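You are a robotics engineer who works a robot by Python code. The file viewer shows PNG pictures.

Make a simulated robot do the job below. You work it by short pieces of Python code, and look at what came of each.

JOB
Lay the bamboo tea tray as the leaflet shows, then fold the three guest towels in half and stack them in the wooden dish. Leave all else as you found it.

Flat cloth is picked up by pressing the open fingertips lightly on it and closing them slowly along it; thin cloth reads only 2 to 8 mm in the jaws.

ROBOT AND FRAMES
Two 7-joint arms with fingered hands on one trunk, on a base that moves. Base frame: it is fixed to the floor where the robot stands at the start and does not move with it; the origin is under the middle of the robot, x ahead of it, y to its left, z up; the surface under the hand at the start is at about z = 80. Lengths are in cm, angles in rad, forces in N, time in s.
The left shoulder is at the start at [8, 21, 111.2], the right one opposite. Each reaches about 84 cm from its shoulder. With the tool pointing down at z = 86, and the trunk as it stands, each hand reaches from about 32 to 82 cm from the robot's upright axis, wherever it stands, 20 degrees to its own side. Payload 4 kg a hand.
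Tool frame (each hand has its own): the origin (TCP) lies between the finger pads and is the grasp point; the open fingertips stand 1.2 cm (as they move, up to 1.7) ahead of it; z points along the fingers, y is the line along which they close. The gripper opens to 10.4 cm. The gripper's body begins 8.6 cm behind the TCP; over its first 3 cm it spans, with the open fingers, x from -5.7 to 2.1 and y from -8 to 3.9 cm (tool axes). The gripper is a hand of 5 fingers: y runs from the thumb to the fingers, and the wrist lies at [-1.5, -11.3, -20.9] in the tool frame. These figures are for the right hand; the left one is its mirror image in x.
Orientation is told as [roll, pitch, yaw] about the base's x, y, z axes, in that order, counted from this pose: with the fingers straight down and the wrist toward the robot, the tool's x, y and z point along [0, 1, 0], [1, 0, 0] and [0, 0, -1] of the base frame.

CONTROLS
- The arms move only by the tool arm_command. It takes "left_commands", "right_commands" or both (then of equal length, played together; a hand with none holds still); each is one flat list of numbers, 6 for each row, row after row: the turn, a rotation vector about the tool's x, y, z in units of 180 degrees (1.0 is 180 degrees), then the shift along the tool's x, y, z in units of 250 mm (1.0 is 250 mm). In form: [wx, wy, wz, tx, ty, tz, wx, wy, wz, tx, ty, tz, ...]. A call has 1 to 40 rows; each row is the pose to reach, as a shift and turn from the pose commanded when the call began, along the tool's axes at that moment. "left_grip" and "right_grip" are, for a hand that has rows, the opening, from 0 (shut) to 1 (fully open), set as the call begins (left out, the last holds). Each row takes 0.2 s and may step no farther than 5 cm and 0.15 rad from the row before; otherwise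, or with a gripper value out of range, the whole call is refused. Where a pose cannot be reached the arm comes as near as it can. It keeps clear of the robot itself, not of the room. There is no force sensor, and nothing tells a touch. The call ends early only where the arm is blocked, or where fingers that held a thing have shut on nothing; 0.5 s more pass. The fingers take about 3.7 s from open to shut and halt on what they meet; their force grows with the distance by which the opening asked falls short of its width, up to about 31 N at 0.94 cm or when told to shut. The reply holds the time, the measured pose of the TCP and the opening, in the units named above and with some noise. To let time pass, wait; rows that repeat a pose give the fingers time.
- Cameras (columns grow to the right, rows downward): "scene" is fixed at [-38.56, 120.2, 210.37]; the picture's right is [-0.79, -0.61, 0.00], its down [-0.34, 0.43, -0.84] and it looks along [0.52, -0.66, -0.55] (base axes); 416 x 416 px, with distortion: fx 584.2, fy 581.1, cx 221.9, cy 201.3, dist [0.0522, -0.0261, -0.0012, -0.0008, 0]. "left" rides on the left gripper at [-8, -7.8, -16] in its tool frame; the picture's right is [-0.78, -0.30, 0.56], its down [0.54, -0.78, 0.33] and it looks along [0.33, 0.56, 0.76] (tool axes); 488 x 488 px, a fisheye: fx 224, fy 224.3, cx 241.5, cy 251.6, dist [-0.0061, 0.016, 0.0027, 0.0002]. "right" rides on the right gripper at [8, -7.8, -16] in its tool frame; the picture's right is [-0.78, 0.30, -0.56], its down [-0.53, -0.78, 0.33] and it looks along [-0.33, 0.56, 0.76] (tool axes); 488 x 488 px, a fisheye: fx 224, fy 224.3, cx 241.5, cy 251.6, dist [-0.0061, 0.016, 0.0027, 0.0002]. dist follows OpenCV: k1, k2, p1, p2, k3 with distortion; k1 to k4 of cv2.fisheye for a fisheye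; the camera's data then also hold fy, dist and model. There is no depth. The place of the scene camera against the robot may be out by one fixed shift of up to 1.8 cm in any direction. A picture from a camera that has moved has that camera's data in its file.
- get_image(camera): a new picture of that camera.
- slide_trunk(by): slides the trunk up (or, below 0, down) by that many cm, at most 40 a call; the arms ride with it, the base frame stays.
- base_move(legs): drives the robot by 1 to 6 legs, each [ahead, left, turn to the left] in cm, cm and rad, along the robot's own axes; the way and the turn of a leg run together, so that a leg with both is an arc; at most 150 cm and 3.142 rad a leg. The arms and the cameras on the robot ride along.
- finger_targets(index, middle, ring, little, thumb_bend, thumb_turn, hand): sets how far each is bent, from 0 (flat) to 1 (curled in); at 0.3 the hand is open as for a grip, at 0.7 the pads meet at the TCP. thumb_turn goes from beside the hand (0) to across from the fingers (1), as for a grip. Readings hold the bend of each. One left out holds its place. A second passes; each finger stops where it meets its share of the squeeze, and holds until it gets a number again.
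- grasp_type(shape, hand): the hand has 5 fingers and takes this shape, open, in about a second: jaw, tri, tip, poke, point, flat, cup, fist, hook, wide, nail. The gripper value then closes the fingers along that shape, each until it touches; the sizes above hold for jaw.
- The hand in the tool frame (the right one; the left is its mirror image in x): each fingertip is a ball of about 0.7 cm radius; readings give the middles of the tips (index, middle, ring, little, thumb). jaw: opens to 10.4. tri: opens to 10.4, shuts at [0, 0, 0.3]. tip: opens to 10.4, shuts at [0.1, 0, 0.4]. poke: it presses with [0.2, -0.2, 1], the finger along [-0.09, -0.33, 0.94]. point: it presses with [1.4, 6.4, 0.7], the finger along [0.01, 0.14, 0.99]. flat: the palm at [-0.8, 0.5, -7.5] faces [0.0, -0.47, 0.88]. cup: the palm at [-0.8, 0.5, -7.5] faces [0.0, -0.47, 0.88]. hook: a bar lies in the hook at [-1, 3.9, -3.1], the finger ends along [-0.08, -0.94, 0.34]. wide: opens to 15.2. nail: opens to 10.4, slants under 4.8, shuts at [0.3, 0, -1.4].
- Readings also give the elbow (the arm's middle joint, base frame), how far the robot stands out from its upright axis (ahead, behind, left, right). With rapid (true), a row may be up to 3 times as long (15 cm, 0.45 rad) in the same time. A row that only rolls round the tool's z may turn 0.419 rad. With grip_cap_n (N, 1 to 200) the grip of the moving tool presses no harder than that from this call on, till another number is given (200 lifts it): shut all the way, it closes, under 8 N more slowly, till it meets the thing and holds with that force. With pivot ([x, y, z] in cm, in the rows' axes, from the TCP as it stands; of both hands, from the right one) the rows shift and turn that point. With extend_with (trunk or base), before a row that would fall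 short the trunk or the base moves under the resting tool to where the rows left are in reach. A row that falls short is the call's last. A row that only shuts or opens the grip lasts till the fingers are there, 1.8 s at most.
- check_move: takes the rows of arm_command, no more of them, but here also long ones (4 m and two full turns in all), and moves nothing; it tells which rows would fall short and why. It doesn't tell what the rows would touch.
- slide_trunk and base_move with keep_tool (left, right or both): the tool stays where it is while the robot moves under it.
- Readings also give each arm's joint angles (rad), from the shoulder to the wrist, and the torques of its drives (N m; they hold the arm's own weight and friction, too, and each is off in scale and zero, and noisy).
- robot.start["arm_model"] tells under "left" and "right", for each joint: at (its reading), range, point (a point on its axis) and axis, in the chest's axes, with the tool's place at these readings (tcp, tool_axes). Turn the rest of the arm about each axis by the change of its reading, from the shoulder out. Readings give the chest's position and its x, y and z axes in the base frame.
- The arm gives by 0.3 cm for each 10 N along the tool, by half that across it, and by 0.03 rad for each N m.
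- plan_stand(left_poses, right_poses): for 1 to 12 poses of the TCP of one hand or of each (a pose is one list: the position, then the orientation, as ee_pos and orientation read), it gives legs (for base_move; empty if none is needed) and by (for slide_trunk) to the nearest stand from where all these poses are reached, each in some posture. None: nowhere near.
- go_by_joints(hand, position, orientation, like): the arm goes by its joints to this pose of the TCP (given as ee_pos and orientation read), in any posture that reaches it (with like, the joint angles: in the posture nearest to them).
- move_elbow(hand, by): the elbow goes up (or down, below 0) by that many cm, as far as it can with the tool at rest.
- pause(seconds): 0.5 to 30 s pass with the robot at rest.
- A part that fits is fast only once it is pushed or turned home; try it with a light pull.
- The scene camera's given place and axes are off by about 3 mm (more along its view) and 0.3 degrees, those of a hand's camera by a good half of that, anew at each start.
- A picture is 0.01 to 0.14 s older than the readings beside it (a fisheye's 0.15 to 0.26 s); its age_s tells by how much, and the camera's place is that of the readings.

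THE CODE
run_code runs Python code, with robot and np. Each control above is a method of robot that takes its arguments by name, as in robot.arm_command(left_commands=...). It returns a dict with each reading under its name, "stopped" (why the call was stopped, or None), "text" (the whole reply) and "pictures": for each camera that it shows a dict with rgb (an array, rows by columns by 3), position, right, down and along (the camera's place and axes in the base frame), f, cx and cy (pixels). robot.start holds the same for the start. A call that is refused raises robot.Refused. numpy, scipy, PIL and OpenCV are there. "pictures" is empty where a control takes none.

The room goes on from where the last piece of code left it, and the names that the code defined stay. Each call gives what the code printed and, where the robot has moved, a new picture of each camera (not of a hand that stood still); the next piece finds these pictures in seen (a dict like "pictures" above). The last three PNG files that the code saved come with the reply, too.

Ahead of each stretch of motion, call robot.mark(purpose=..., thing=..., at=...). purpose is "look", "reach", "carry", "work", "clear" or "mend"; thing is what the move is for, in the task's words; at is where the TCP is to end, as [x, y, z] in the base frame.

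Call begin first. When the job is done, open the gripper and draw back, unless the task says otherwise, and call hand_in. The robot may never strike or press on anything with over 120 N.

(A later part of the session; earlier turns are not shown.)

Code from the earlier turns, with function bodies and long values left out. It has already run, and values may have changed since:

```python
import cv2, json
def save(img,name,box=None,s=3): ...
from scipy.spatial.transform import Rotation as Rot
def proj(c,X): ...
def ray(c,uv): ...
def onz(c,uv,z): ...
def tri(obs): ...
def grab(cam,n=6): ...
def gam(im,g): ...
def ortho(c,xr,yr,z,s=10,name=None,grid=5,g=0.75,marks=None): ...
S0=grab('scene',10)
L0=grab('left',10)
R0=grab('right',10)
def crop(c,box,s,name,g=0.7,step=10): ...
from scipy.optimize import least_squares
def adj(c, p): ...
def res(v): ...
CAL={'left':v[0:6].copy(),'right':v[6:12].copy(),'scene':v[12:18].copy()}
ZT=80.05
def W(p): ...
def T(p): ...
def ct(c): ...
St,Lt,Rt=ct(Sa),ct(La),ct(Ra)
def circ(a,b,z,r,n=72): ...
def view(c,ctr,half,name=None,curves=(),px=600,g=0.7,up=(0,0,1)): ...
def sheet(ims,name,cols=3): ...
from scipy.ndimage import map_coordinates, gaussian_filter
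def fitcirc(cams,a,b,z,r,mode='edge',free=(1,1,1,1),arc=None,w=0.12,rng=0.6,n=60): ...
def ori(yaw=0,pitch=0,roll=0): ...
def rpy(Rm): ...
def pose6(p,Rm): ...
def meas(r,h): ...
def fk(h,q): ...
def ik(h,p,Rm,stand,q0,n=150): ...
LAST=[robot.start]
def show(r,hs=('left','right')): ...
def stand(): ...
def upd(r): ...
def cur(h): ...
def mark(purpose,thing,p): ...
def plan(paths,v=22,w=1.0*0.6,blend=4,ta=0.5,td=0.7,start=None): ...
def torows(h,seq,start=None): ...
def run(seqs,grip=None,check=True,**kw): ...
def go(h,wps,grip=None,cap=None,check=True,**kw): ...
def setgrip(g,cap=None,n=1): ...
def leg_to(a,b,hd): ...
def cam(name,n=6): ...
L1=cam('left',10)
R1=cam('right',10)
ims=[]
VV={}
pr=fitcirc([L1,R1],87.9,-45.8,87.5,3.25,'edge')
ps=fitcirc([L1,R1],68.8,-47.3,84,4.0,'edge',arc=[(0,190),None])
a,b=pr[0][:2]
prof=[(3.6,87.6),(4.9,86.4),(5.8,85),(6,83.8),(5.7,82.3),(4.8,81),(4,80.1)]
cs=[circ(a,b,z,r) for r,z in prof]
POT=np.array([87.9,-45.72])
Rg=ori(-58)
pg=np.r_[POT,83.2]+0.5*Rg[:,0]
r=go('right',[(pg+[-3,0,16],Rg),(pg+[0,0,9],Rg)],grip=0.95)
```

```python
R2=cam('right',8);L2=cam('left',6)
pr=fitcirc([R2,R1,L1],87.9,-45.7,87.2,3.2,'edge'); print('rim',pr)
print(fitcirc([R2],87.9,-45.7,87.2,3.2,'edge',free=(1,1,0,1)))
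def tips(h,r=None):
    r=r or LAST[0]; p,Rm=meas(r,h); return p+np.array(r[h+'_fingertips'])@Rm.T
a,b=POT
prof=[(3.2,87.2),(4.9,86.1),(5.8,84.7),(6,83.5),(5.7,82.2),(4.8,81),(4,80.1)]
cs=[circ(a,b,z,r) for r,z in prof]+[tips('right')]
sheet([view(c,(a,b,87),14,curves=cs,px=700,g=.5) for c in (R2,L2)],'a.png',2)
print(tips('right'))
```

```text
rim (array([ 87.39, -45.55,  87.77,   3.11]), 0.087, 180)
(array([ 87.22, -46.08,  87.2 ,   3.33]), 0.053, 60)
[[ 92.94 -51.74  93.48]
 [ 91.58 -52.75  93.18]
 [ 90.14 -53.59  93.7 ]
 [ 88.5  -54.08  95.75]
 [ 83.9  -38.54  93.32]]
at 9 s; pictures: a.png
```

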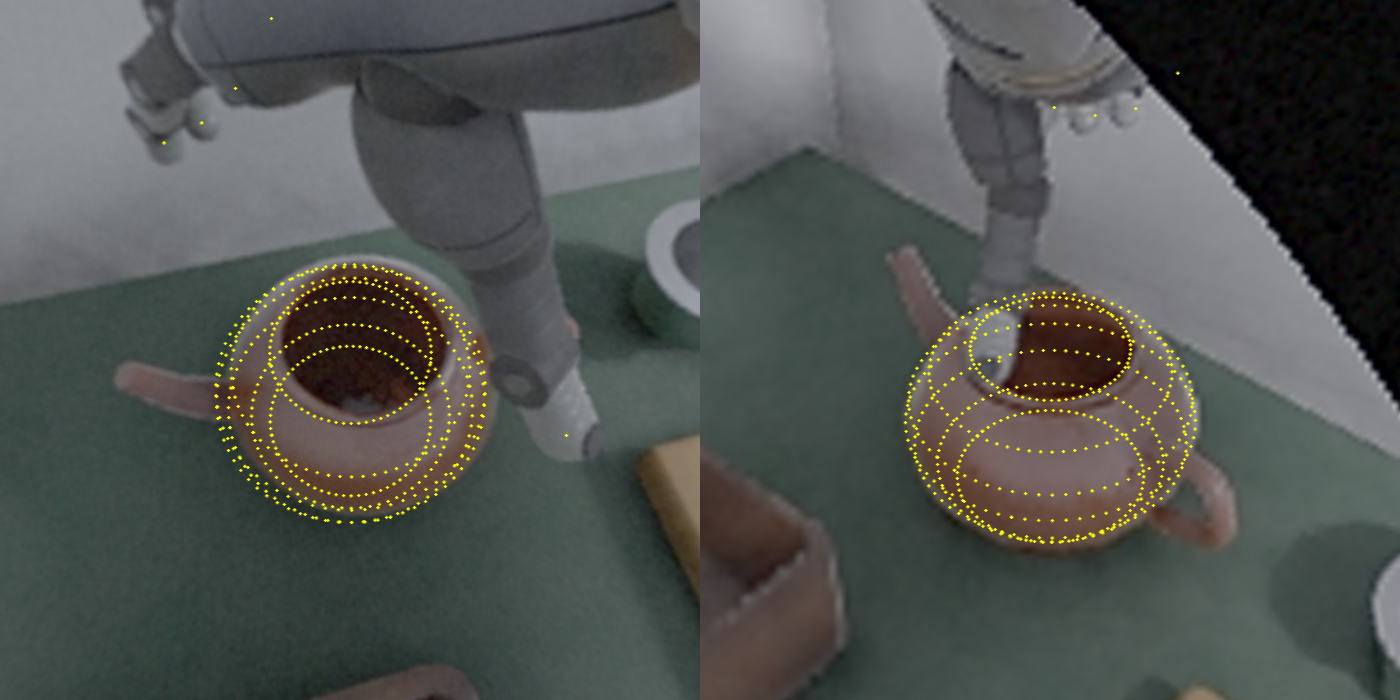

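```python
def unadj(c,p):
    c=dict(c); M2=np.array([c['right'],c['down'],c['along']]).T; M=M2@Rot.from_rotvec(p[3:6]).as_matrix().T
    c['position']=c['position']-M@p[:3]; c['right'],c['down'],c['along']=M.T; return c
RAW={'L0':('left',ct(L0)),'R0':('right',ct(R0)),'S0':('scene',ct(S0)),'L1':('left',unadj(L1,CAL['left'])),'R1':('right',unadj(R1,CAL['right'])),'R2':('right',unadj(R2,CAL['right']))}
def V(n): return adj(RAW[n][1],CAL[RAW[n][0]])
def patch(c,ctr,half,s=20):
    g=np.arange(-half,half,1/s); Y,X=np.meshgrid(ctr[1]-g,ctr[0]-g)
    uv=proj(c,np.c_[X.ravel(),Y.ravel(),np.full(X.size,ctr[2])]).reshape(X.shape+(2,)).astype(np.float32)
    ok=np.hypot(uv[...,0]-243,uv[...,1]-250).max()<250 and uv.min()>1 and uv.max()<c['rgb'].shape[0]-2
    return cv2.remap(gam(c['rgb'],.6).astype(np.float32),uv[...,0],uv[...,1],cv2.INTER_CUBIC),ok
def match(cref,c,ctr,half=1.3,rng=1.0,s=20):
    A,o1=patch(cref,ctr,half,s); B,o2=patch(c,ctr,half+rng,s)
    if not(o1 and o2): return None
    A=cv2.GaussianBlur(A.mean(2),(0,0),2);B=cv2.GaussianBlur(B.mean(2),(0,0),2)
    m=cv2.matchTemplate(B,A,cv2.TM_CCOEFF_NORMED); i,j=np.unravel_index(m.argmax(),m.shape)
    if m.max()<0.88 or min(i,j)==0 or max(i,j)==m.shape[0]-1: return None
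    return proj(c,[ctr[0]-(i/s-rng),ctr[1]-(j/s-rng),ctr[2]])[0]
feats=[((a,b,81.75),1) for a in (63.3,73.8) for b in (-6.6,-9.2,-11.8,-32.1,-34.6,-37.2)]+[((75.7,5.9,80.15),0),((50.3,5.9,80.15),0),((50,31,80.15),0),((75.8,31,80.15),0),((91.3,-0.7,80.1),2)]
PO=[]
for ctr,g in feats:
    ref='L1' if ctr[1]<30 or ctr[0]<60 else 'R0'; o={ref:proj(V(ref),ctr)[0]}
    for n in RAW:
        if n!=ref:
            u=match(V(ref),V(n),ctr)
            if u is not None: o[n]=u
    print(ctr,list(o))
    if len(o)>1: PO.append((np.array(ctr),g,o))
def edgepts(c,p,mode='edge',arc=None,rng=0.5,n=48):
    im=gam(c['rgb'],0.7); off=np.linspace(-rng,rng,41); out=[]
    for ti in np.linspace(0,2*np.pi,n,endpoint=False):
        if arc is not None and not ((np.degrees(ti)-arc[0])%360<=(arc[1]-arc[0])): continue
        uv=proj(c,np.c_[p[0]+(p[3]+off)*np.cos(ti),p[1]+(p[3]+off)*np.sin(ti),np.full(41,p[2])])
        if uv.min()<2 or uv.max()>im.shape[0]-3: continue
        pr=gaussian_filter(np.stack([map_coordinates(im[...,k],[uv[:,1],uv[:,0]],order=1) for k in range(3)],-1),(2,0))
        s=np.linalg.norm(np.gradient(pr,axis=0),axis=1) if mode=='edge' else -pr.sum(1); k=np.argmax(s)
        if 0<k<40: out.append(uv[k])
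    return np.array(out)
CO=[]
for p,views in [((68.9,-47.3,84,4),{'L1':(0,190),'R1':None,'R2':None,'R0':(170,280)}),((87.7,-45.8,87.3,3.2),{'L1':None,'R1':None,'R2':None})]:
    o={}
    for n,arc in views.items():
        q=fitcirc([V(n)],*p,free=(1,1,0,0),arc=[arc])[0]; print(n,q); o[n]=edgepts(V(n),q,arc=arc,rng=0.35)
    CO.append((np.array(p),o))
def bundle():
    names=list(RAW); nv=len(names); hi={'left':0,'right':1,'scene':2}
    def unpack(v):
        i=18; dv=v[i:i+6*nv].reshape(nv,6); i+=6*nv; zs=v[i:i+3]; i+=3; X=v[i:i+3*len(PO)].reshape(-1,3); i+=3*len(PO); C=v[i:].reshape(-1,4)
        cs={n:adj(RAW[n][1],v[6*hi[RAW[n][0]]:][:6]+dv[k]) for k,n in enumerate(names)}
        return dv,zs,X,C,cs
    def f(v):
        dv,zs,X,C,cs=unpack(v); r=[v[:18]/np.array([.15]*3+[.003]*3+[.15]*3+[.003]*3+[.9]*3+[.005]*3),(dv/np.array([.05]*3+[.001]*3)).ravel()]
        for (c0,g,o),x in zip(PO,X):
            for n,u in o.items(): r.append((proj(cs[n],x)[0]-u)/0.3)
            r.append([(x[2]-zs[g])/0.03])
        for (p,o),q in zip(CO,C):
            for n,u in o.items():
                P=onz(cs[n],u,q[2]); D=np.linalg.norm(P-cs[n]['position'],axis=1); r.append((np.hypot(P[:,0]-q[0],P[:,1]-q[1])-q[3])/D*224/0.7)
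        return np.concatenate(r)
    o=least_squares(f,np.r_[np.zeros(18+6*nv),80.15,81.75,80.1,np.ravel([p[0] for p in PO]),np.ravel([p[0] for p in CO])],loss='soft_l1',x_scale='jac')
    dv,zs,X,C,cs=unpack(o.x); print('mount',o.x[:18].reshape(3,6)*[1,1,1,57.3,57.3,57.3]); print('views',dv*[1,1,1,57.3,57.3,57.3]); print('z',zs,'rms',np.std(o.fun)); print(C)
    return o.x[:18].reshape(3,6),cs,X
m,CS,X=bundle(); print(X)
```

```text
(63.3, -6.6, 81.75) ['L1', 'L0', 'R0', 'R1']
(63.3, -9.2, 81.75) ['L1', 'L0', 'R0', 'R1']
(63.3, -11.8, 81.75) ['L1', 'L0', 'R0', 'R1']
(63.3, -32.1, 81.75) ['L1', 'R0', 'R1']
(63.3, -34.6, 81.75) ['L1', 'R0', 'R1']
(63.3, -37.2, 81.75) ['L1', 'R0', 'R1']
(73.8, -6.6, 81.75) ['L1', 'L0', 'R0', 'R1']
(73.8, -9.2, 81.75) ['L1', 'L0', 'R0', 'R1']
(73.8, -11.8, 81.75) ['L1', 'L0', 'R0', 'R1']
(73.8, -32.1, 81.75) ['L1', 'R0', 'R1', 'R2']
(73.8, -34.6, 81.75) ['L1', 'R0', 'R1', 'R2']
(73.8, -37.2, 81.75) ['L1', 'R1', 'R2']
(75.7, 5.9, 80.15) ['L1', 'L0', 'R0', 'S0', 'R1']
(50.3, 5.9, 80.15) ['L1', 'L0', 'R0', 'S0']
(50, 31, 80.15) ['L1', 'L0', 'S0']
(75.8, 31, 80.15) ['R0', 'L0', 'S0']
(91.3, -0.7, 80.1) ['L1', 'L0', 'R0', 'S0']
L1 [ 68.92 -47.35  84.     4.  ]
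R1 [ 68.91 -47.3   84.     4.  ]
R2 [ 68.09 -47.57  84.     4.  ]
R0 [ 68.91 -47.33  84.     4.  ]
L1 [ 87.91 -45.69  87.3    3.2 ]
R1 [ 87.74 -45.62  87.3    3.2 ]
R2 [ 87.29 -45.87  87.3    3.2 ]
mount [[ 0.04  0.15  0.04 -0.34  0.02  0.16]
 [ 0.    0.1  -0.32  0.02 -0.01  0.03]
 [ 0.4  -1.02  0.89 -0.14  0.08 -0.11]]
views [[-0.01 -0.02 -0.02  0.02  0.   -0.01]
 [ 0.02 -0.    0.02  0.    0.03 -0.01]
 [ 0.   -0.    0.   -0.01  0.   -0.  ]
 [ 0.02  0.03  0.02 -0.04  0.    0.03]
 [ 0.    0.02 -0.1  -0.01 -0.03 -0.  ]
 [-0.02 -0.01  0.01  0.01 -0.    0.02]]
z [80.41 82.26 80.34] rms 0.6190538822110208
[[ 68.45 -47.09  84.39   3.94]
 [ 87.32 -45.46  87.57   3.18]]
[[ 62.8   -6.64  82.26]
 [ 62.81  -9.21  82.26]
 [ 62.8  -11.78  82.26]
 [ 62.79 -31.9   82.26]
 [ 62.83 -34.37  82.26]
 [ 62.84 -36.97  82.27]
 [ 73.2   -6.63  82.26]
 [ 73.2   -9.2   82.26]
 [ 73.19 -11.79  82.26]
 [ 73.19 -31.91  82.26]
 [ 73.2  -34.37  82.27]
 [ 73.19 -36.96  82.26]
 [ 75.24   5.86  80.41]
 [ 49.86   5.86  80.41]
 [ 49.47  31.05  80.4 ]
 [ 75.28  30.5   80.42]
 [ 90.6   -0.77  80.34]]
at 9 s; pictures: none, as the robot has not moved
```

```python
CAL={'left':m[0].copy(),'right':m[1].copy(),'scene':m[2].copy()}
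POT=np.array([87.32,-45.5]); pg=np.r_[POT,83.2]+0.5*Rg[:,0]
mark('reach','teapot',pg)
r=go('right',[(pg+[0,0,5],Rg),(pg,Rg)],v=12,grip=0.92)
r=setgrip({'right':0.6},cap=18)
print(r['right_fingertips'],r['right_bend']); print(tips('right'))
```

```text
t 10.8 stopped: None
right [ 87.79 -45.29  83.34] yaw -58.3 pitch 0.4 roll 0.0 gap 13.99 elbow [ 50.68 -36.53 109.6 ] q [0.653, 1.115, -1.278, 0.627, 0.452, -1.051, 1.203]
t 14.2 stopped: None
right [ 87.81 -45.31  83.33] yaw -58.0 pitch 0.2 roll -0.1 gap 9.07 elbow [ 50.68 -36.53 109.6 ] q [0.654, 1.115, -1.276, 0.627, 0.457, -1.049, 1.194]
[[0.57, 5.31, 0.31], [-1.13, 5.46, 0.38], [-2.65, 5.8, -0.08], [-4.29, 5.83, -1.98], [0.0, -5.18, 0.33]] [0.35, 0.34, 0.32, 0.3, 0.35, 0.98]
[[ 91.11 -49.51  83.03]
 [ 89.75 -50.54  82.97]
 [ 88.64 -51.63  83.43]
 [ 87.27 -52.52  85.34]
 [ 85.07 -40.92  82.98]]
at 14 s; pictures: scene, right
```

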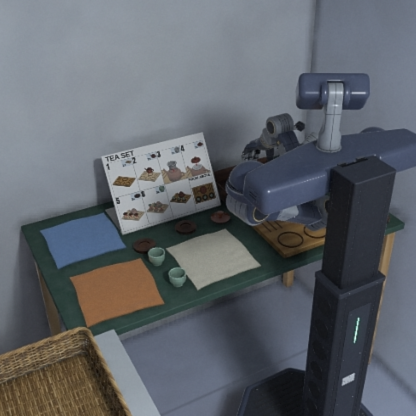

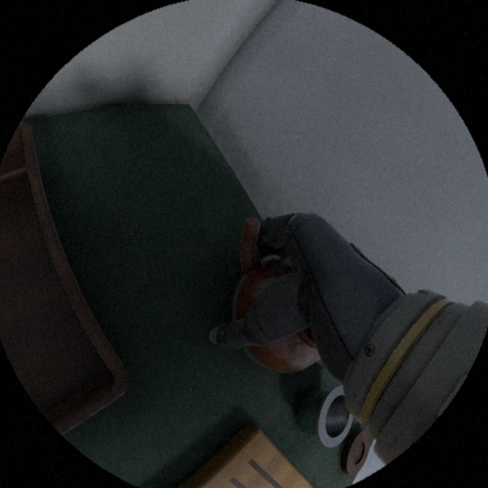

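```python
def cam(name,n=6,key=None):
    c=ct(grab(name,n))
    if key: RAW[key]=(name,c)
    return adj(c,CAL[name])
R3=cam('right',10);L3=cam('left',10)
a,b=POT
prof=[(3.2,87.55),(6,83.9)]
cs=[circ(a,b,z,r) for r,z in prof]+[tips('right')]
sheet([view(c,(a,b,85),14,curves=cs,px=700,g=.5) for c in (R3,L3)],'a.png',2)
print(LAST[0]['text'])
```

```text
t: 14.2
left_ee_pos: [58.71, -28.67, 110.19]
left_orientation: [0.002, 0.0, -0.41]
left_finger_gap: 10.36
left_shape: jaw
left_bend: [0.3, 0.3, 0.3, 0.3, 0.3, 0.97]
left_fingertips: [[-0.6, 5.83, 0.33], [1.08, 5.89, 0.36], [2.83, 6.09, -0.05], [4.28, 5.7, -1.94], [0.07, -5.89, 0.17]]
left_joint angles: [-1.435, 1.14, 0.805, 1.787, -1.168, -1.705, -0.01]
left_joint torques: [-0.61, 10.7, -3.76, 2.03, -0.02, 0.86, -0.06]
left_elbow: [28.9, -16.2, 109.5]
right_ee_pos: [62.73, -76.35, 83.33]
right_orientation: [-0.002, -0.003, -1.419]
right_finger_gap: 9.07
right_shape: wide
right_bend: [0.35, 0.34, 0.32, 0.3, 0.35, 0.98]
right_fingertips: [[0.57, 5.31, 0.31], [-1.13, 5.46, 0.38], [-2.65, 5.8, -0.08], [-4.29, 5.83, -1.98], [0.0, -5.18, 0.33]]
right_joint angles: [0.654, 1.115, -1.276, 0.627, 0.457, -1.049, 1.194]
right_joint torques: [-0.13, 14.71, 1.43, 1.84, -0.03, -0.02, 0.11]
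right_elbow: [32.1, -53.6, 109.6]
right joints allow a turn about the tool's z of: [0.349, -1.396]
trunk travel left (down, up): [-60.8, 23.2]
robot x, y, heading: [21.34, -6.84, -0.405]
stands out: [70.0, 27.0, 28.0, 56.0]
chest position: [21.93, -7.27, 123.31]
chest axes: [[0.9179, -0.3968, -0.0024], [0.3968, 0.9179, 0.0018], [0.0015, -0.0026, 1.0]]
at 14 s; pictures: a.png
```

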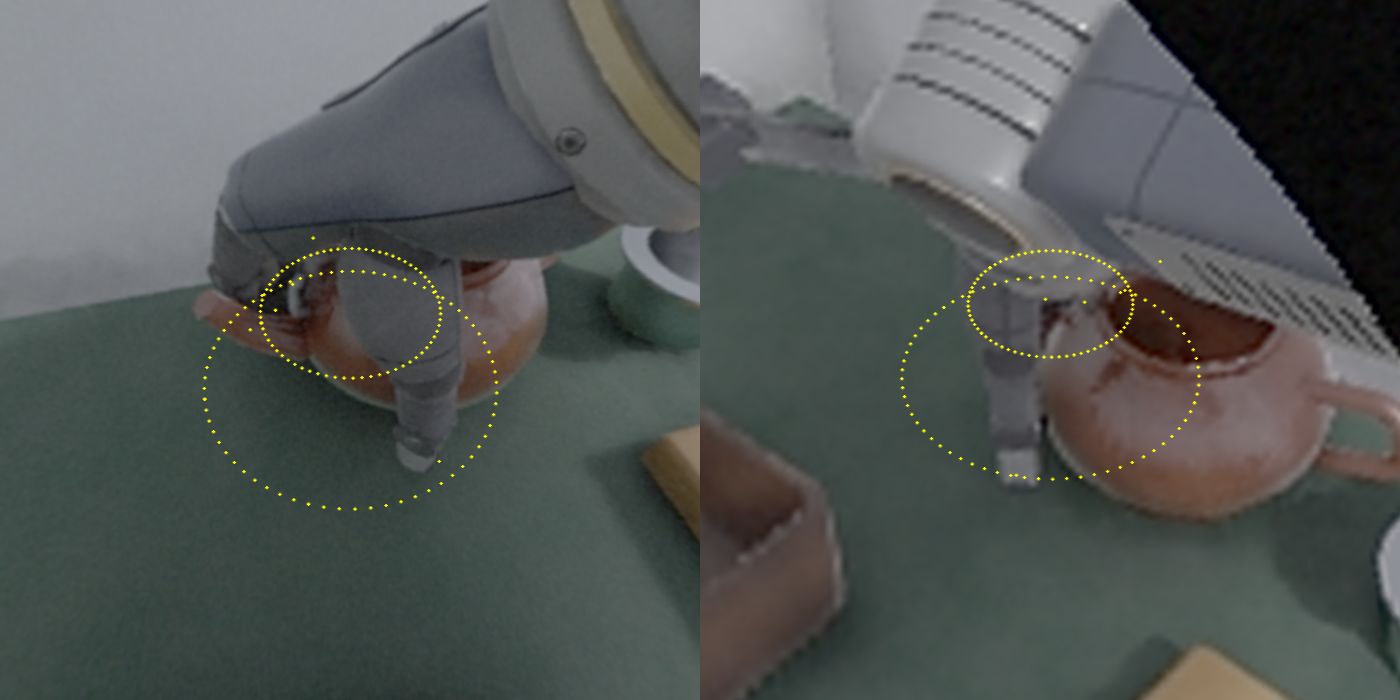

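```python
im,vl=view(L3,(84,-49,84),12,px=700,g=.5); im2,vr=view(R3,(84,-49,84),14,px=700,g=.5)
sheet([im,im2],'a.png',2)
def fitsil(cams_pts,p0,prof):
    def f(x):
        out=[]
        for c,pts in cams_pts:
            P=np.vstack([circ(x[0],x[1],z,r,120) for r,z in prof]); hull=cv2.convexHull(proj(c,P).astype(np.float32))
            out+=[cv2.pointPolygonTest(hull,(float(u),float(v)),True) for u,v in pts]
        return np.array(out)
    o=least_squares(f,p0,diff_step=1e-3); return o.x,o.fun
S3=cam('scene',4); crop(S3,(200,60,416,260),5,'b.png')
```

```text
at 14 s; pictures: a.png, b.png
```

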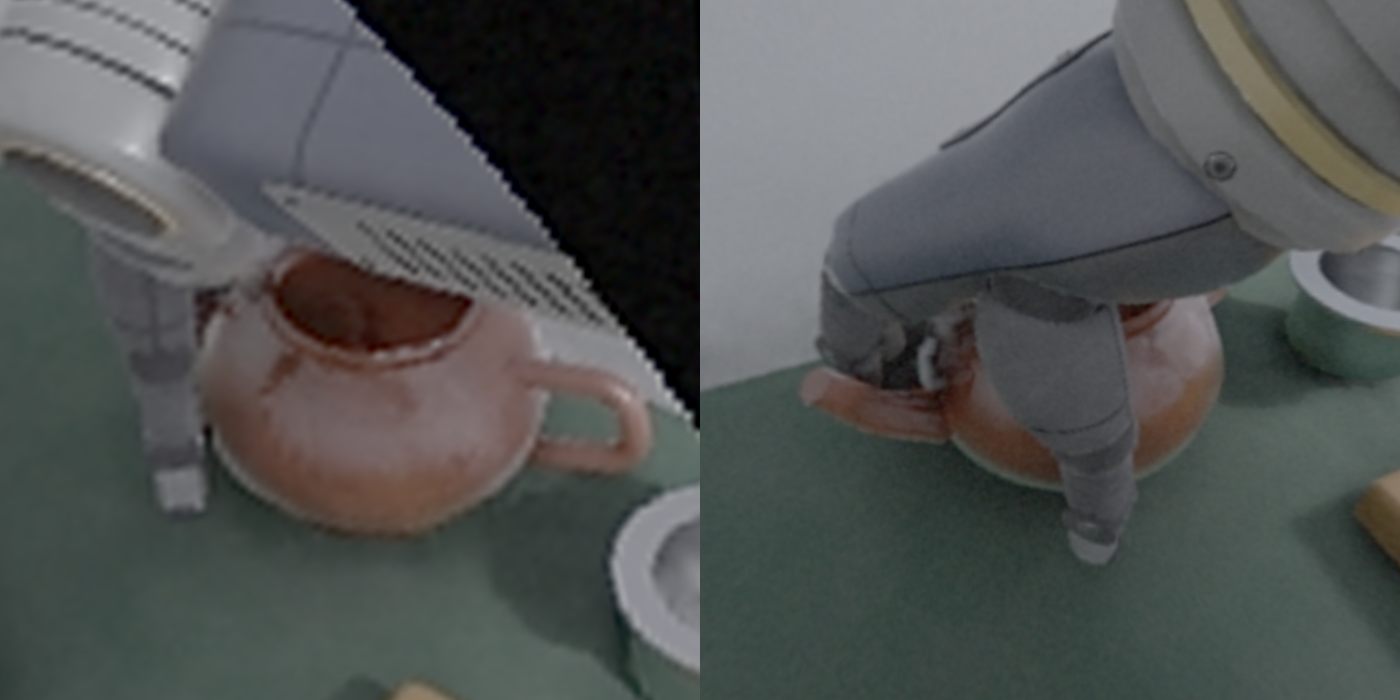

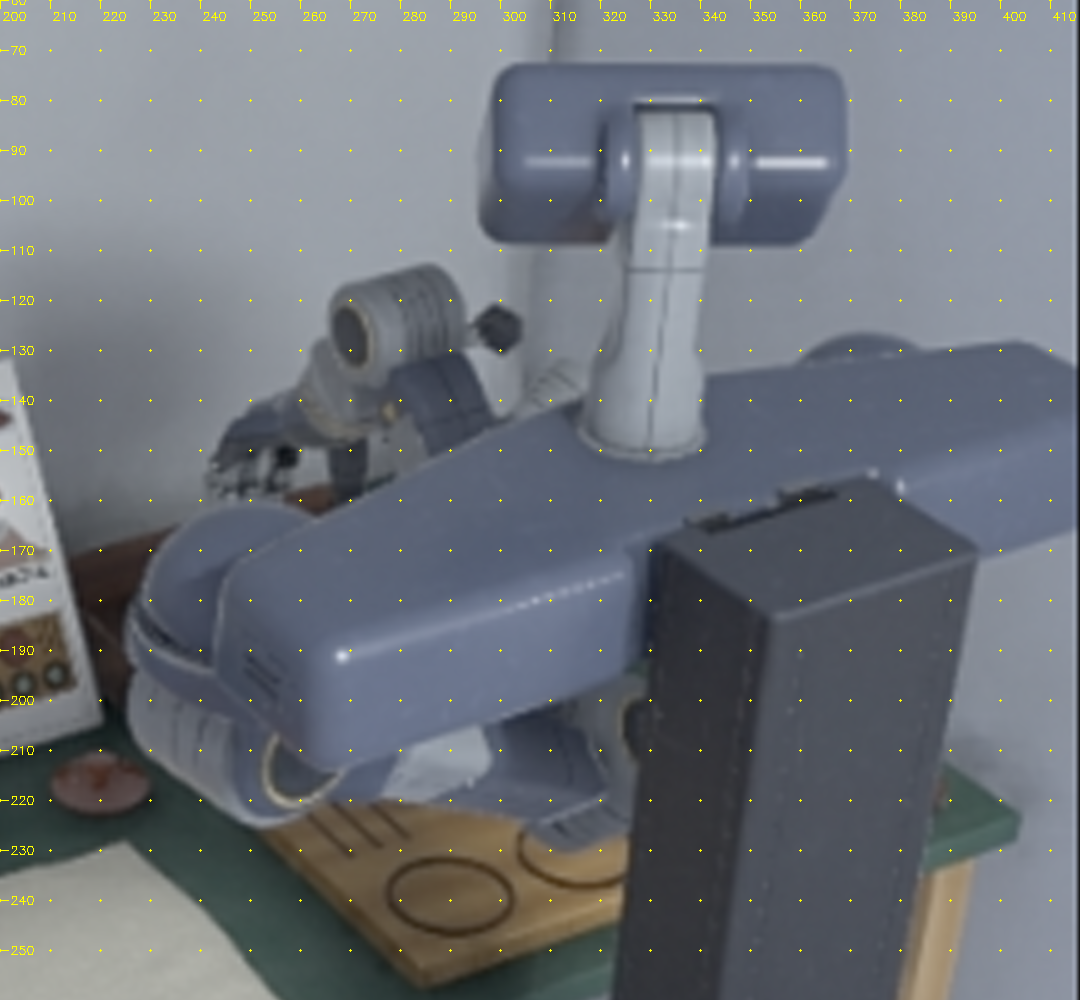

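```python
q=fitcirc([L3],83.5,-49,87.55,3.2,free=(1,1,0,0),arc=[(50,270)],rng=0.9); print(q)
print('rim L',onz(vl,[(272,298),(375,350),(474,305)],87.55))
print('spout tip',onz(vr,[(106,390)],87.3),'spout root',onz(vr,[(245,420)],83.5))
print('handle',onz(vl,[(640,425)],84))
prof=[(3.2,87.55),(4.9,86.4),(5.8,85),(6,83.9),(5.7,82.5),(4.8,81.3),(4,80.4)]
x,e=fitsil([(vl,[(200,385),(225,475),(300,520),(390,535),(470,500),(530,440),(545,385)]),(vr,[(248,440),(300,475),(360,488),(470,455),(510,410),(523,360),(510,310)])],[83.5,-49],prof); print(x,e)
cs=[circ(x[0],x[1],z,r) for r,z in prof]+[tips('right')]
sheet([view(c,(84,-49,84),14,curves=cs,px=700,g=.5) for c in (L3,R3)],'a.png',2)
p,Rm=cur('right'); print('in tool',Rm.T@(np.r_[x,83.9]-p))
```

```text
(array([ 82.84, -48.68,  87.55,   3.2 ]), 0.068, 37)
rim L [[ 85.26 -46.4   87.55]
 [ 81.11 -46.26  87.55]
 [ 79.72 -49.87  87.55]]
spout tip [[ 92.61 -47.12  87.3 ]] spout root [[ 88.78 -47.61  83.5 ]]
handle [[ 74.11 -51.48  84.  ]]
[ 83.04 -48.74] [  7.34  -9.41  -8.75 -12.2   -3.84  -3.48   0.15  -6.11  -0.61   2.94   8.46   6.47   4.61   4.26]
in tool [-5.87  0.39 -0.56]
at 14 s; pictures: a.png
```

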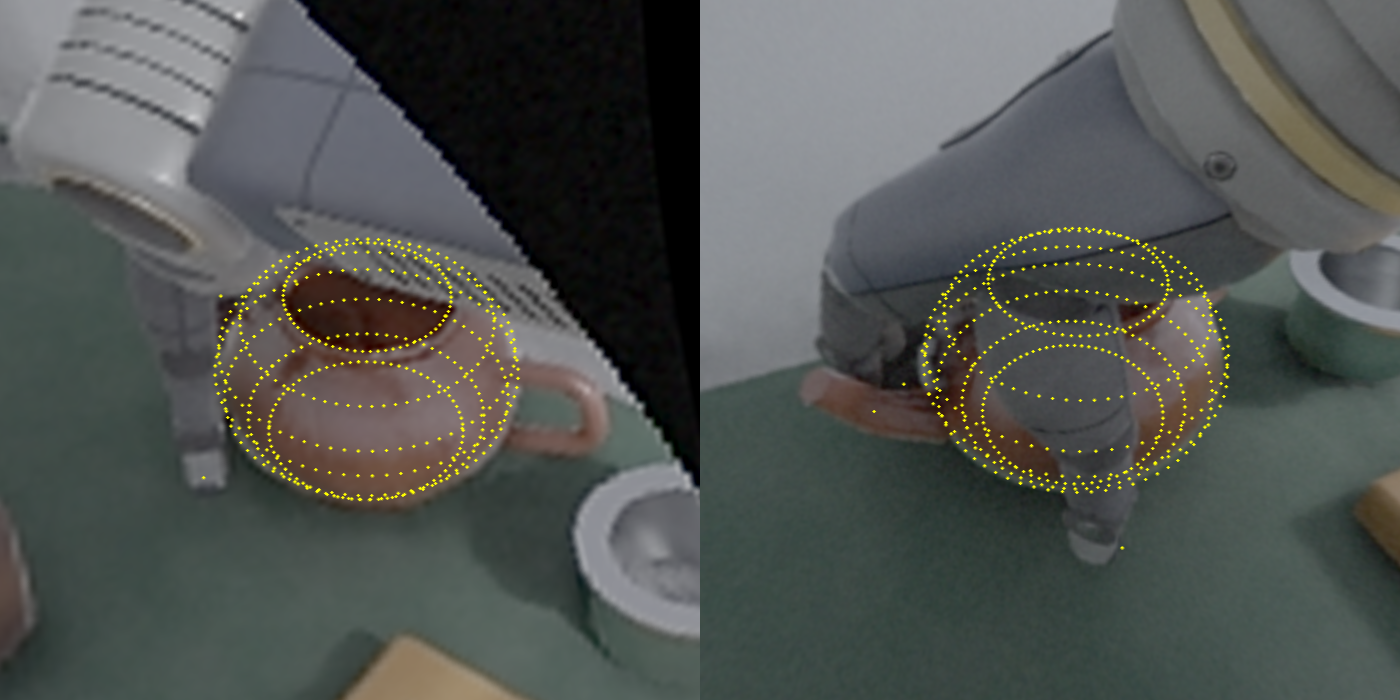

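```python
def tipsnow(h):
    c=robot.check_move(**{h+'_commands':[0.]*6}); return T(np.array(c[h+' fingertips at the last pose, as now bent (base frame)']))
tn=tipsnow('right'); print(tn); print(tips('right'))
p,Rm=cur('right'); print((tn-p)@Rm)
c=unadj(R3,CAL['right']); print(Rm.T@(c['position']-p), Rm.T@c['along'],Rm.T@c['right'])
cs=[tn]
sheet([view(c,(86,-45,84),9,curves=cs,px=700,g=.45) for c in (L3,R3)],'a.png',2)
```

```text
[[ 91.07 -49.41  82.9 ]
 [ 89.72 -50.32  82.8 ]
 [ 88.53 -51.59  83.3 ]
 [ 87.14 -52.41  85.2 ]
 [ 85.07 -40.78  82.9 ]]
[[ 91.11 -49.51  83.03]
 [ 89.75 -50.54  82.97]
 [ 88.64 -51.63  83.43]
 [ 87.27 -52.52  85.34]
 [ 85.07 -40.92  82.98]]
[[ 0.59  5.2   0.44]
 [-1.04  5.25  0.55]
 [-2.72  5.7   0.05]
 [-4.34  5.67 -1.84]
 [ 0.07 -5.3   0.41]]
[  8.09  -7.78 -15.98] [-0.33  0.56  0.76] [-0.78  0.3  -0.56]
at 14 s; pictures: scene, a.png
```

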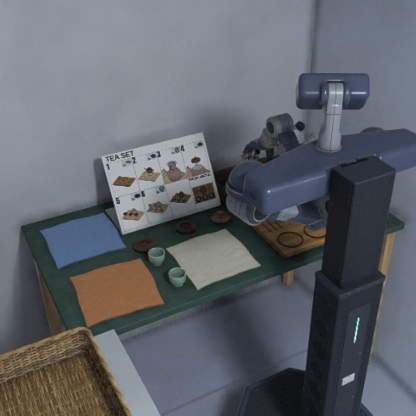

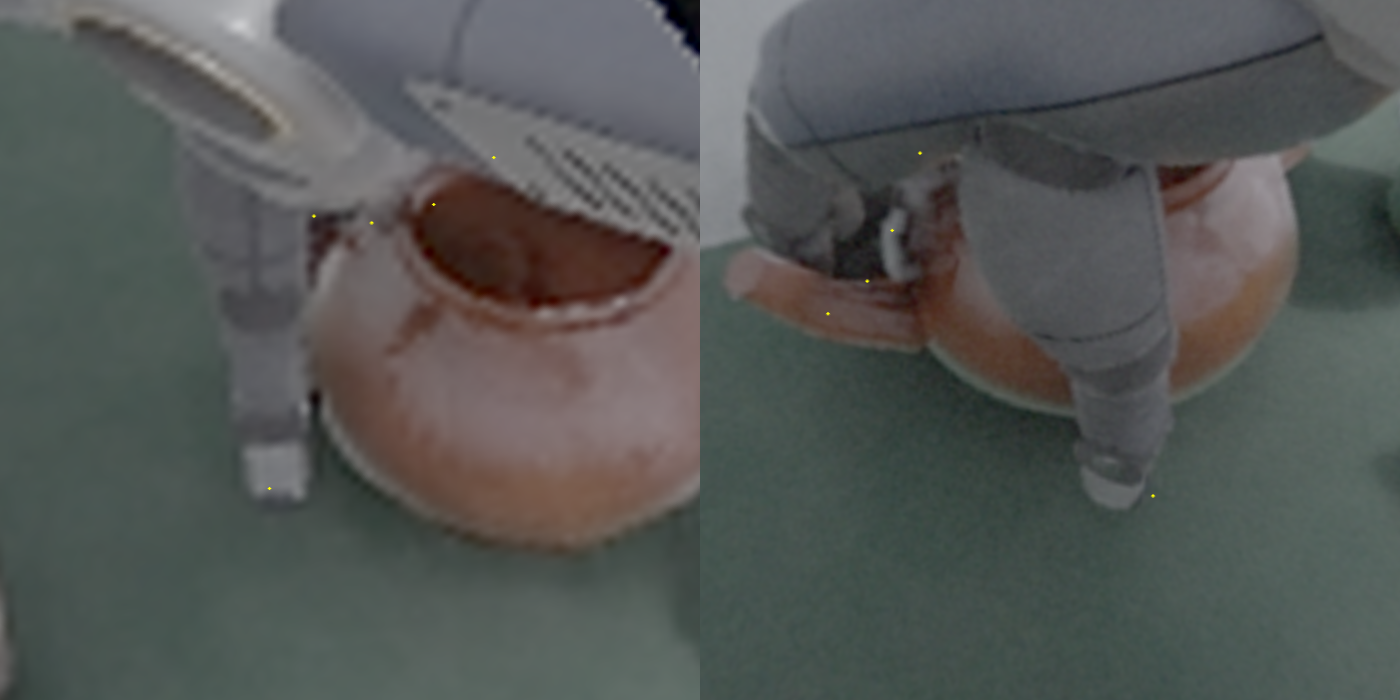

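```python
ims=[crop(c,(190,190,370,400),3.8,None,g=g,step=20) for c,g in ((R1,.6),(R3,.42))]
sheet(ims,'a.png',2)
sheet([crop(c,(190,190,370,400),3.8,None,g=g,step=20) for c,g in ((R2,.5),(R3,.42))],'b.png',2)
```

```text
at 14 s; pictures: a.png, b.png
```

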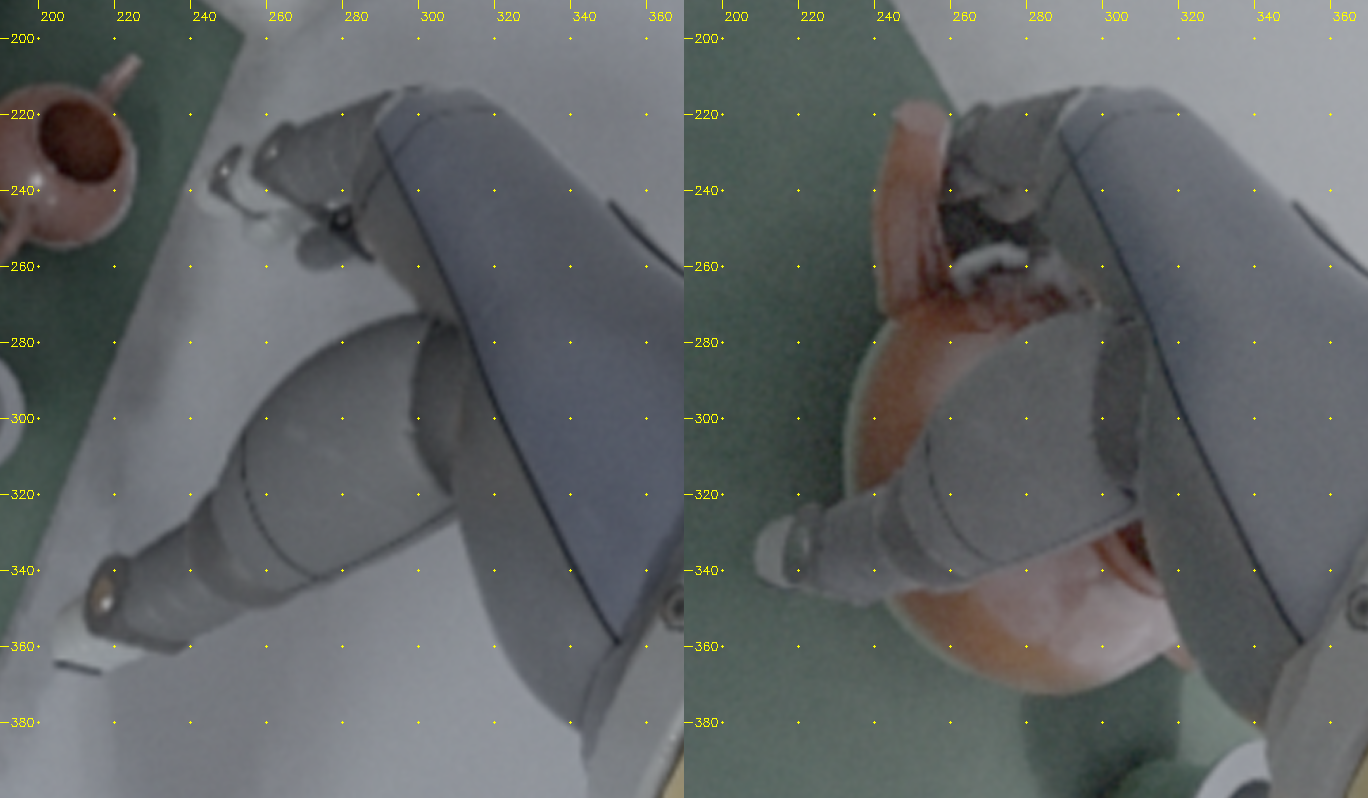

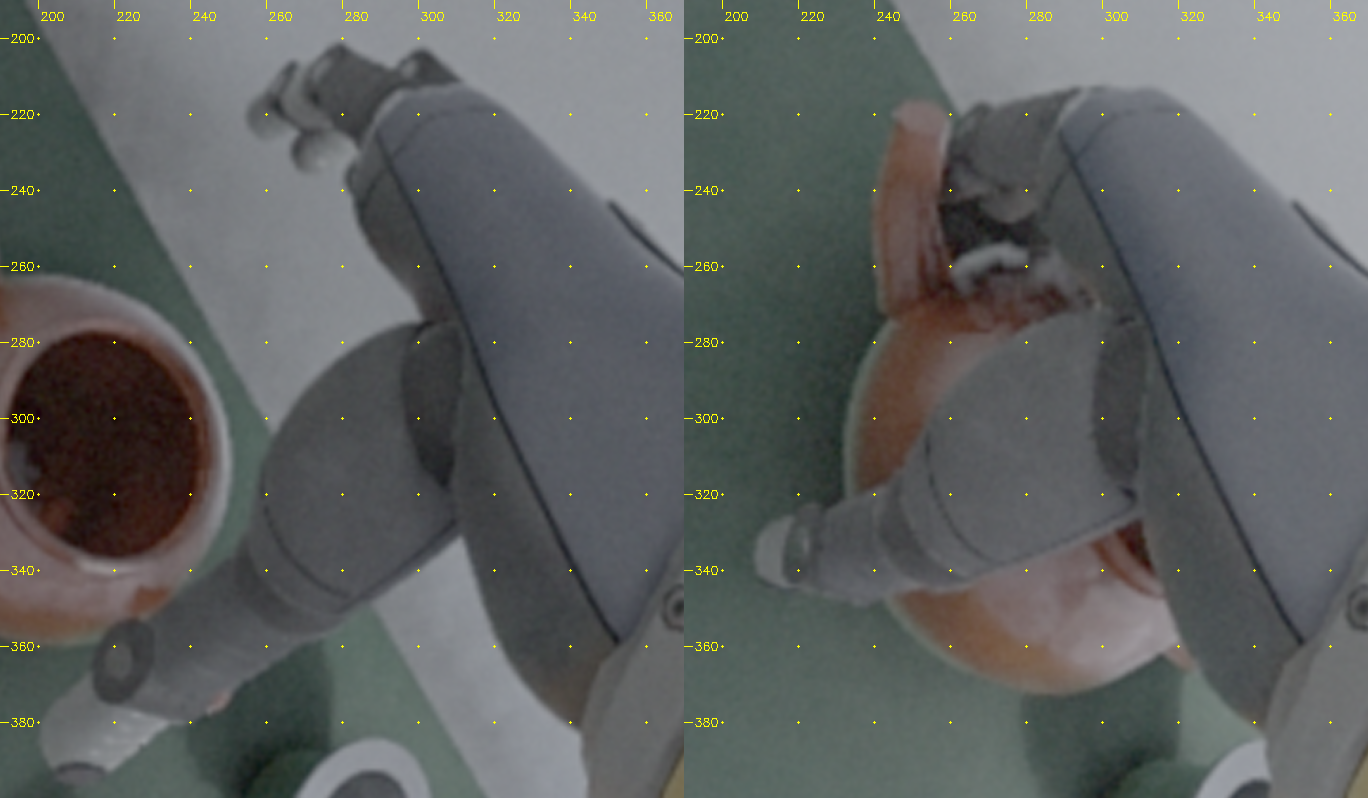

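```python
r=upd(robot.pause(seconds=0.5)); print(r['right_fingertips'],r['right_bend'],r['right_finger_gap']); show(r)
R4=cam('right',10);L4=cam('left',8)
sheet([crop(c,(190,190,370,400),3.8,None,g=g,step=20) for c,g in ((R3,.42),(R4,.42))],'a.png',2)
sheet([view(c,(84,-48,84),12,curves=[tips('right')],px=700,g=.45) for c in (L4,R4)],'b.png',2)
```

```text
[[0.6, 5.26, 0.44], [-1.02, 5.33, 0.39], [-2.74, 5.17, 0.08], [-4.38, 5.41, -1.84], [0.04, -5.31, 0.27]] [0.35, 0.35, 0.36, 0.33, 0.35, 0.98] 9.07
t 14.7 stopped: None
left [ 65.28  -3.11 110.17] yaw -0.2 pitch -0.0 roll 0.2 gap 10.36 elbow [ 32.95  -3.45 109.5 ] q [-1.435, 1.14, 0.805, 1.785, -1.168, -1.705, -0.01]
right [ 87.89 -45.44  83.5 ] yaw -57.8 pitch 0.5 roll -0.3 gap 9.07 elbow [ 50.72 -36.62 109.7 ] q [0.654, 1.119, -1.278, 0.625, 0.454, -1.049, 1.19]
at 15 s; pictures: scene, a.png, b.png
```

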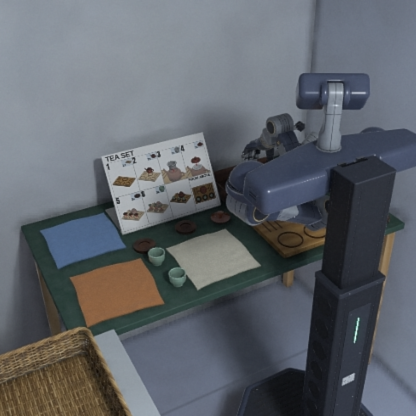

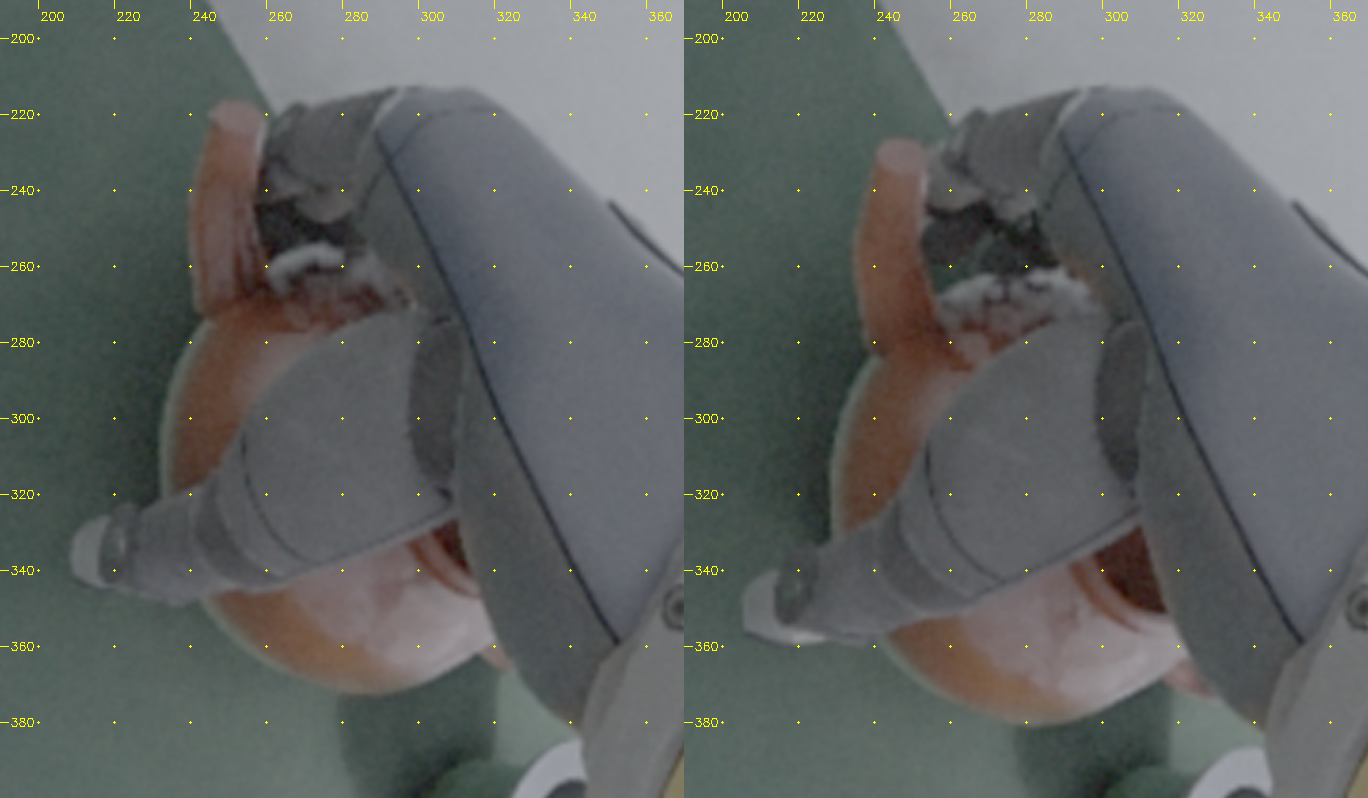

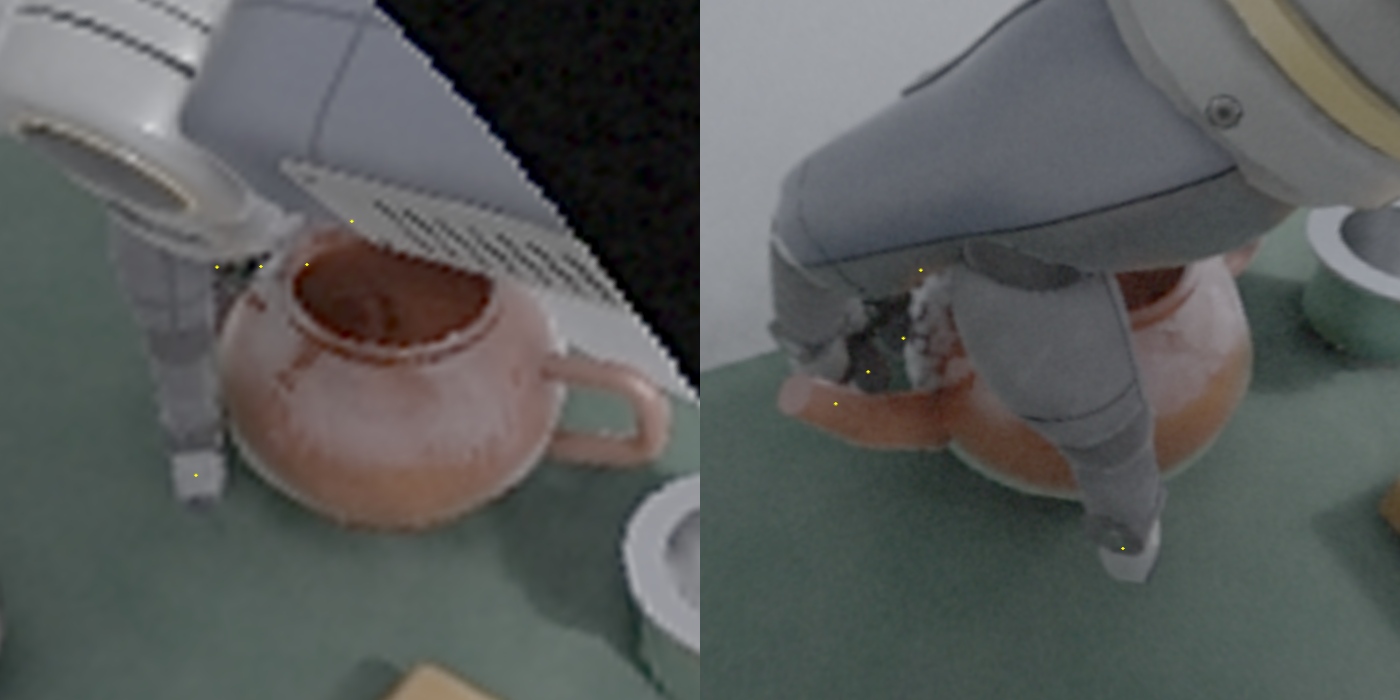

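```python
def toolcam(h):
    p,Rm=cur(h); c=cam(h,1); d=dict(c); d['position']=Rm.T@(c['position']-p)
    for k in ['right','down','along']: d[k]=Rm.T@c[k]
    return d
TC=toolcam('right')
def onx(c,uv,x):
    d=ray(c,uv); return c['position']+d*((x-c['position'][0])/d[:,0])[:,None]
print('jaw thumb centreline',onx(TC,[(303,298),(282,308),(262,324),(246,335),(226,348),(212,356)],0))
print('jaw thumb inner edge',onx(TC,[(295,273),(275,281),(258,298),(247,318),(238,327),(220,337)],0))
print('wide thumb centreline',onx(TC,[(303,300),(287,315),(268,338),(255,349),(232,368),(210,385)],0))
print('wide thumb inner edge',onx(TC,[(298,275),(275,286),(260,308),(256,327),(245,341),(218,354),(202,378)],0))
print('index jaw',onx(TC,[(295,228),(266,232),(252,237),(249,242)],0.8))
print('index wide',onx(TC,[(280,210),(266,214),(260,220)],0.8))
# thumb from the left camera, triangulated
im,vl=view(L4,(84,-48,84),12,px=700,g=.45); im2,vr=view(R4,(84,-48,84),12,px=700,g=.45)
p,Rm=cur('right')
for l,rr in [((196,476),(423,548)),((183,340),(408,455))]:
    X,e=tri([(vl,l),(vr,rr)]); print(Rm.T@(X-p),e)
q=fitcirc([L4],83,-48,87.55,3.2,free=(1,1,0,0),arc=[(50,270)],rng=0.9); print(q, Rm.T@(q[0][:3]-p))
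print('spout tip',onz(vr,[(96,395)],87.3),'handle',onz(vl,[(655,415)],84))
cs=[circ(q[0][0],q[0][1],z,r) for r,z in prof]
sheet([view(c,(84,-48,84),12,curves=cs,px=700,g=.45) for c in (L4,R4)],'b.png',2)
```

```text
jaw thumb centreline [[ 0.   -2.29 -8.02]
 [ 0.   -2.64 -6.4 ]
 [ 0.   -3.55 -4.83]
 [ 0.   -4.26 -3.4 ]
 [ 0.   -5.27 -1.32]
 [ 0.   -6.04  0.44]]
jaw thumb inner edge [[ 0.   -0.22 -6.89]
 [ 0.   -0.28 -4.96]
 [ 0.   -1.34 -3.46]
 [ 0.   -2.9  -2.83]
 [ 0.   -3.56 -2.  ]
 [ 0.   -4.34  0.26]]
wide thumb centreline [[ 0.   -2.43 -8.05]
 [ 0.   -3.2  -6.99]
 [ 0.   -4.57 -5.82]
 [ 0.   -5.28 -4.87]
 [ 0.   -6.71 -3.02]
 [ 0.   -8.33 -0.91]]
wide thumb inner edge [[ 0.   -0.48 -7.21]
 [ 0.   -0.73 -5.11]
 [ 0.   -2.26 -4.08]
 [ 0.   -3.72 -4.27]
 [ 0.   -4.71 -3.51]
 [ 0.   -5.81 -0.43]
 [ 0.   -8.04  0.75]]
index jaw [[ 0.8   3.19 -6.9 ]
 [ 0.8   4.92 -2.96]
 [ 0.8   5.54 -0.58]
 [ 0.8   5.02 -0.33]]
index wide [[ 0.8   7.01 -4.24]
 [ 0.8   8.05 -1.84]
 [ 0.8   7.7  -0.99]]
[ 0.02 -5.32  0.31] [0.01, 0.01]
[ 0.41 -4.58 -4.65] [0.34, 0.34]
(array([ 82.54, -48.41,  87.55,   3.2 ]), 0.067, 37) [-6.13 -0.31 -4.02]
spout tip [[ 91.86 -46.33  87.3 ]] handle [[ 73.99 -51.33  84.  ]]
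at 15 s; pictures: b.png
```

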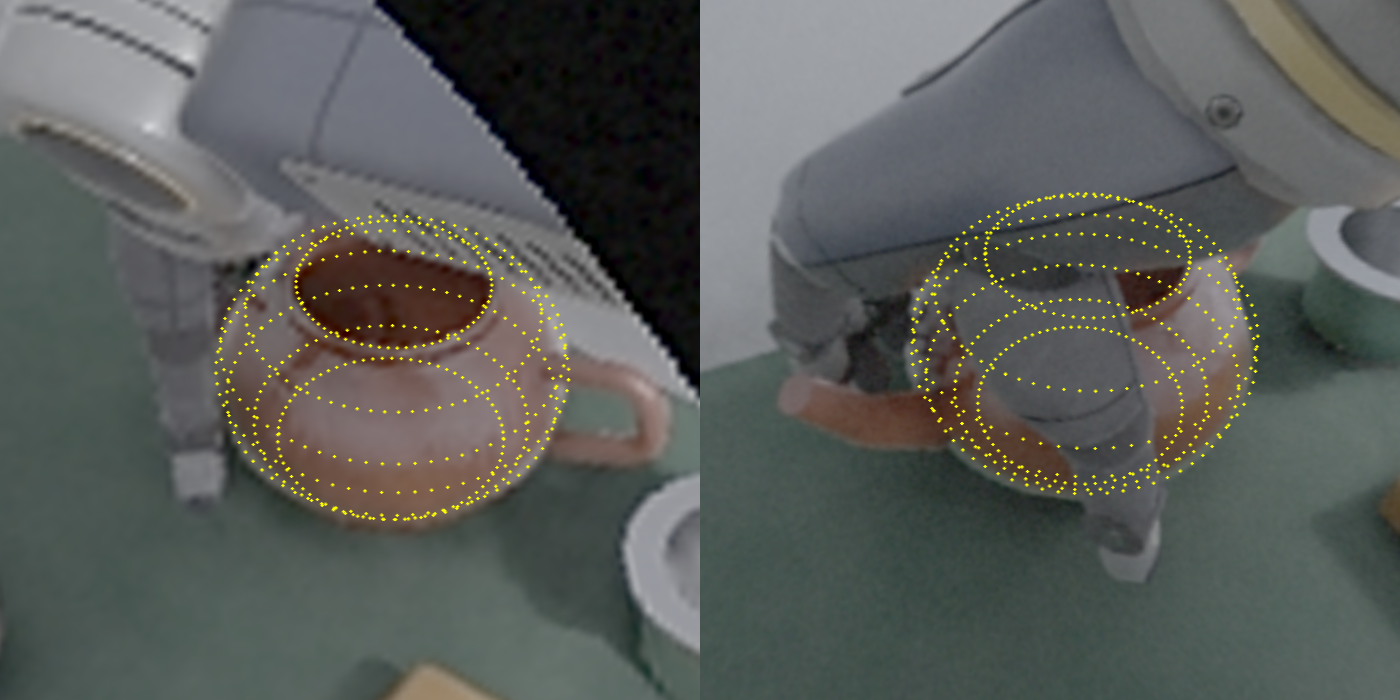

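```python
POT=np.array([82.6,-48.3]); Rg=ori(-38); pg=np.r_[POT,84.7]+0.2*Rg[:,0]
mark('mend','teapot',pg)
r=setgrip({'right':0.93})
p,Rm=cur('right')
r=go('right',[(p+[0,0,7],Rm),(pg+[0,0,6],Rg)],v=12,blend=2.5)
R5=cam('right',10,'R5');L5=cam('left',8)
print(fitcirc([R5],82.6,-48.3,87.55,3.2,free=(1,1,0,0),rng=0.8),fitcirc([L5],82.6,-48.3,87.55,3.2,free=(1,1,0,0),rng=0.8))
cs=[circ(POT[0],POT[1],z,r) for r,z in [prof[0],prof[3]]]+[tips('right')]
sheet([view(c,(82.6,-48.3,86),14,curves=cs,px=700,g=.45) for c in (L5,R5)],'b.png',2)
```

```text
t 15.7 stopped: None
right [ 87.74 -45.22  83.16] yaw -58.3 pitch -0.0 roll 0.0 gap 14.12 elbow [ 50.68 -36.53 109.5 ] q [0.654, 1.114, -1.276, 0.625, 0.457, -1.049, 1.197]
t 17.8 stopped: None
right [ 82.76 -48.15  90.73] yaw -37.8 pitch -0.3 roll 0.2 gap 14.12 elbow [ 42.66 -42.93 109.9 ] q [1.037, 1.129, -1.269, 1.079, 0.641, -1.093, 0.717]
(array([ 82.32, -48.33,  87.55,   3.2 ]), 0.05, 60) (array([ 82.56, -48.29,  87.55,   3.2 ]), 0.162, 60)
at 18 s; pictures: scene, right, b.png
```

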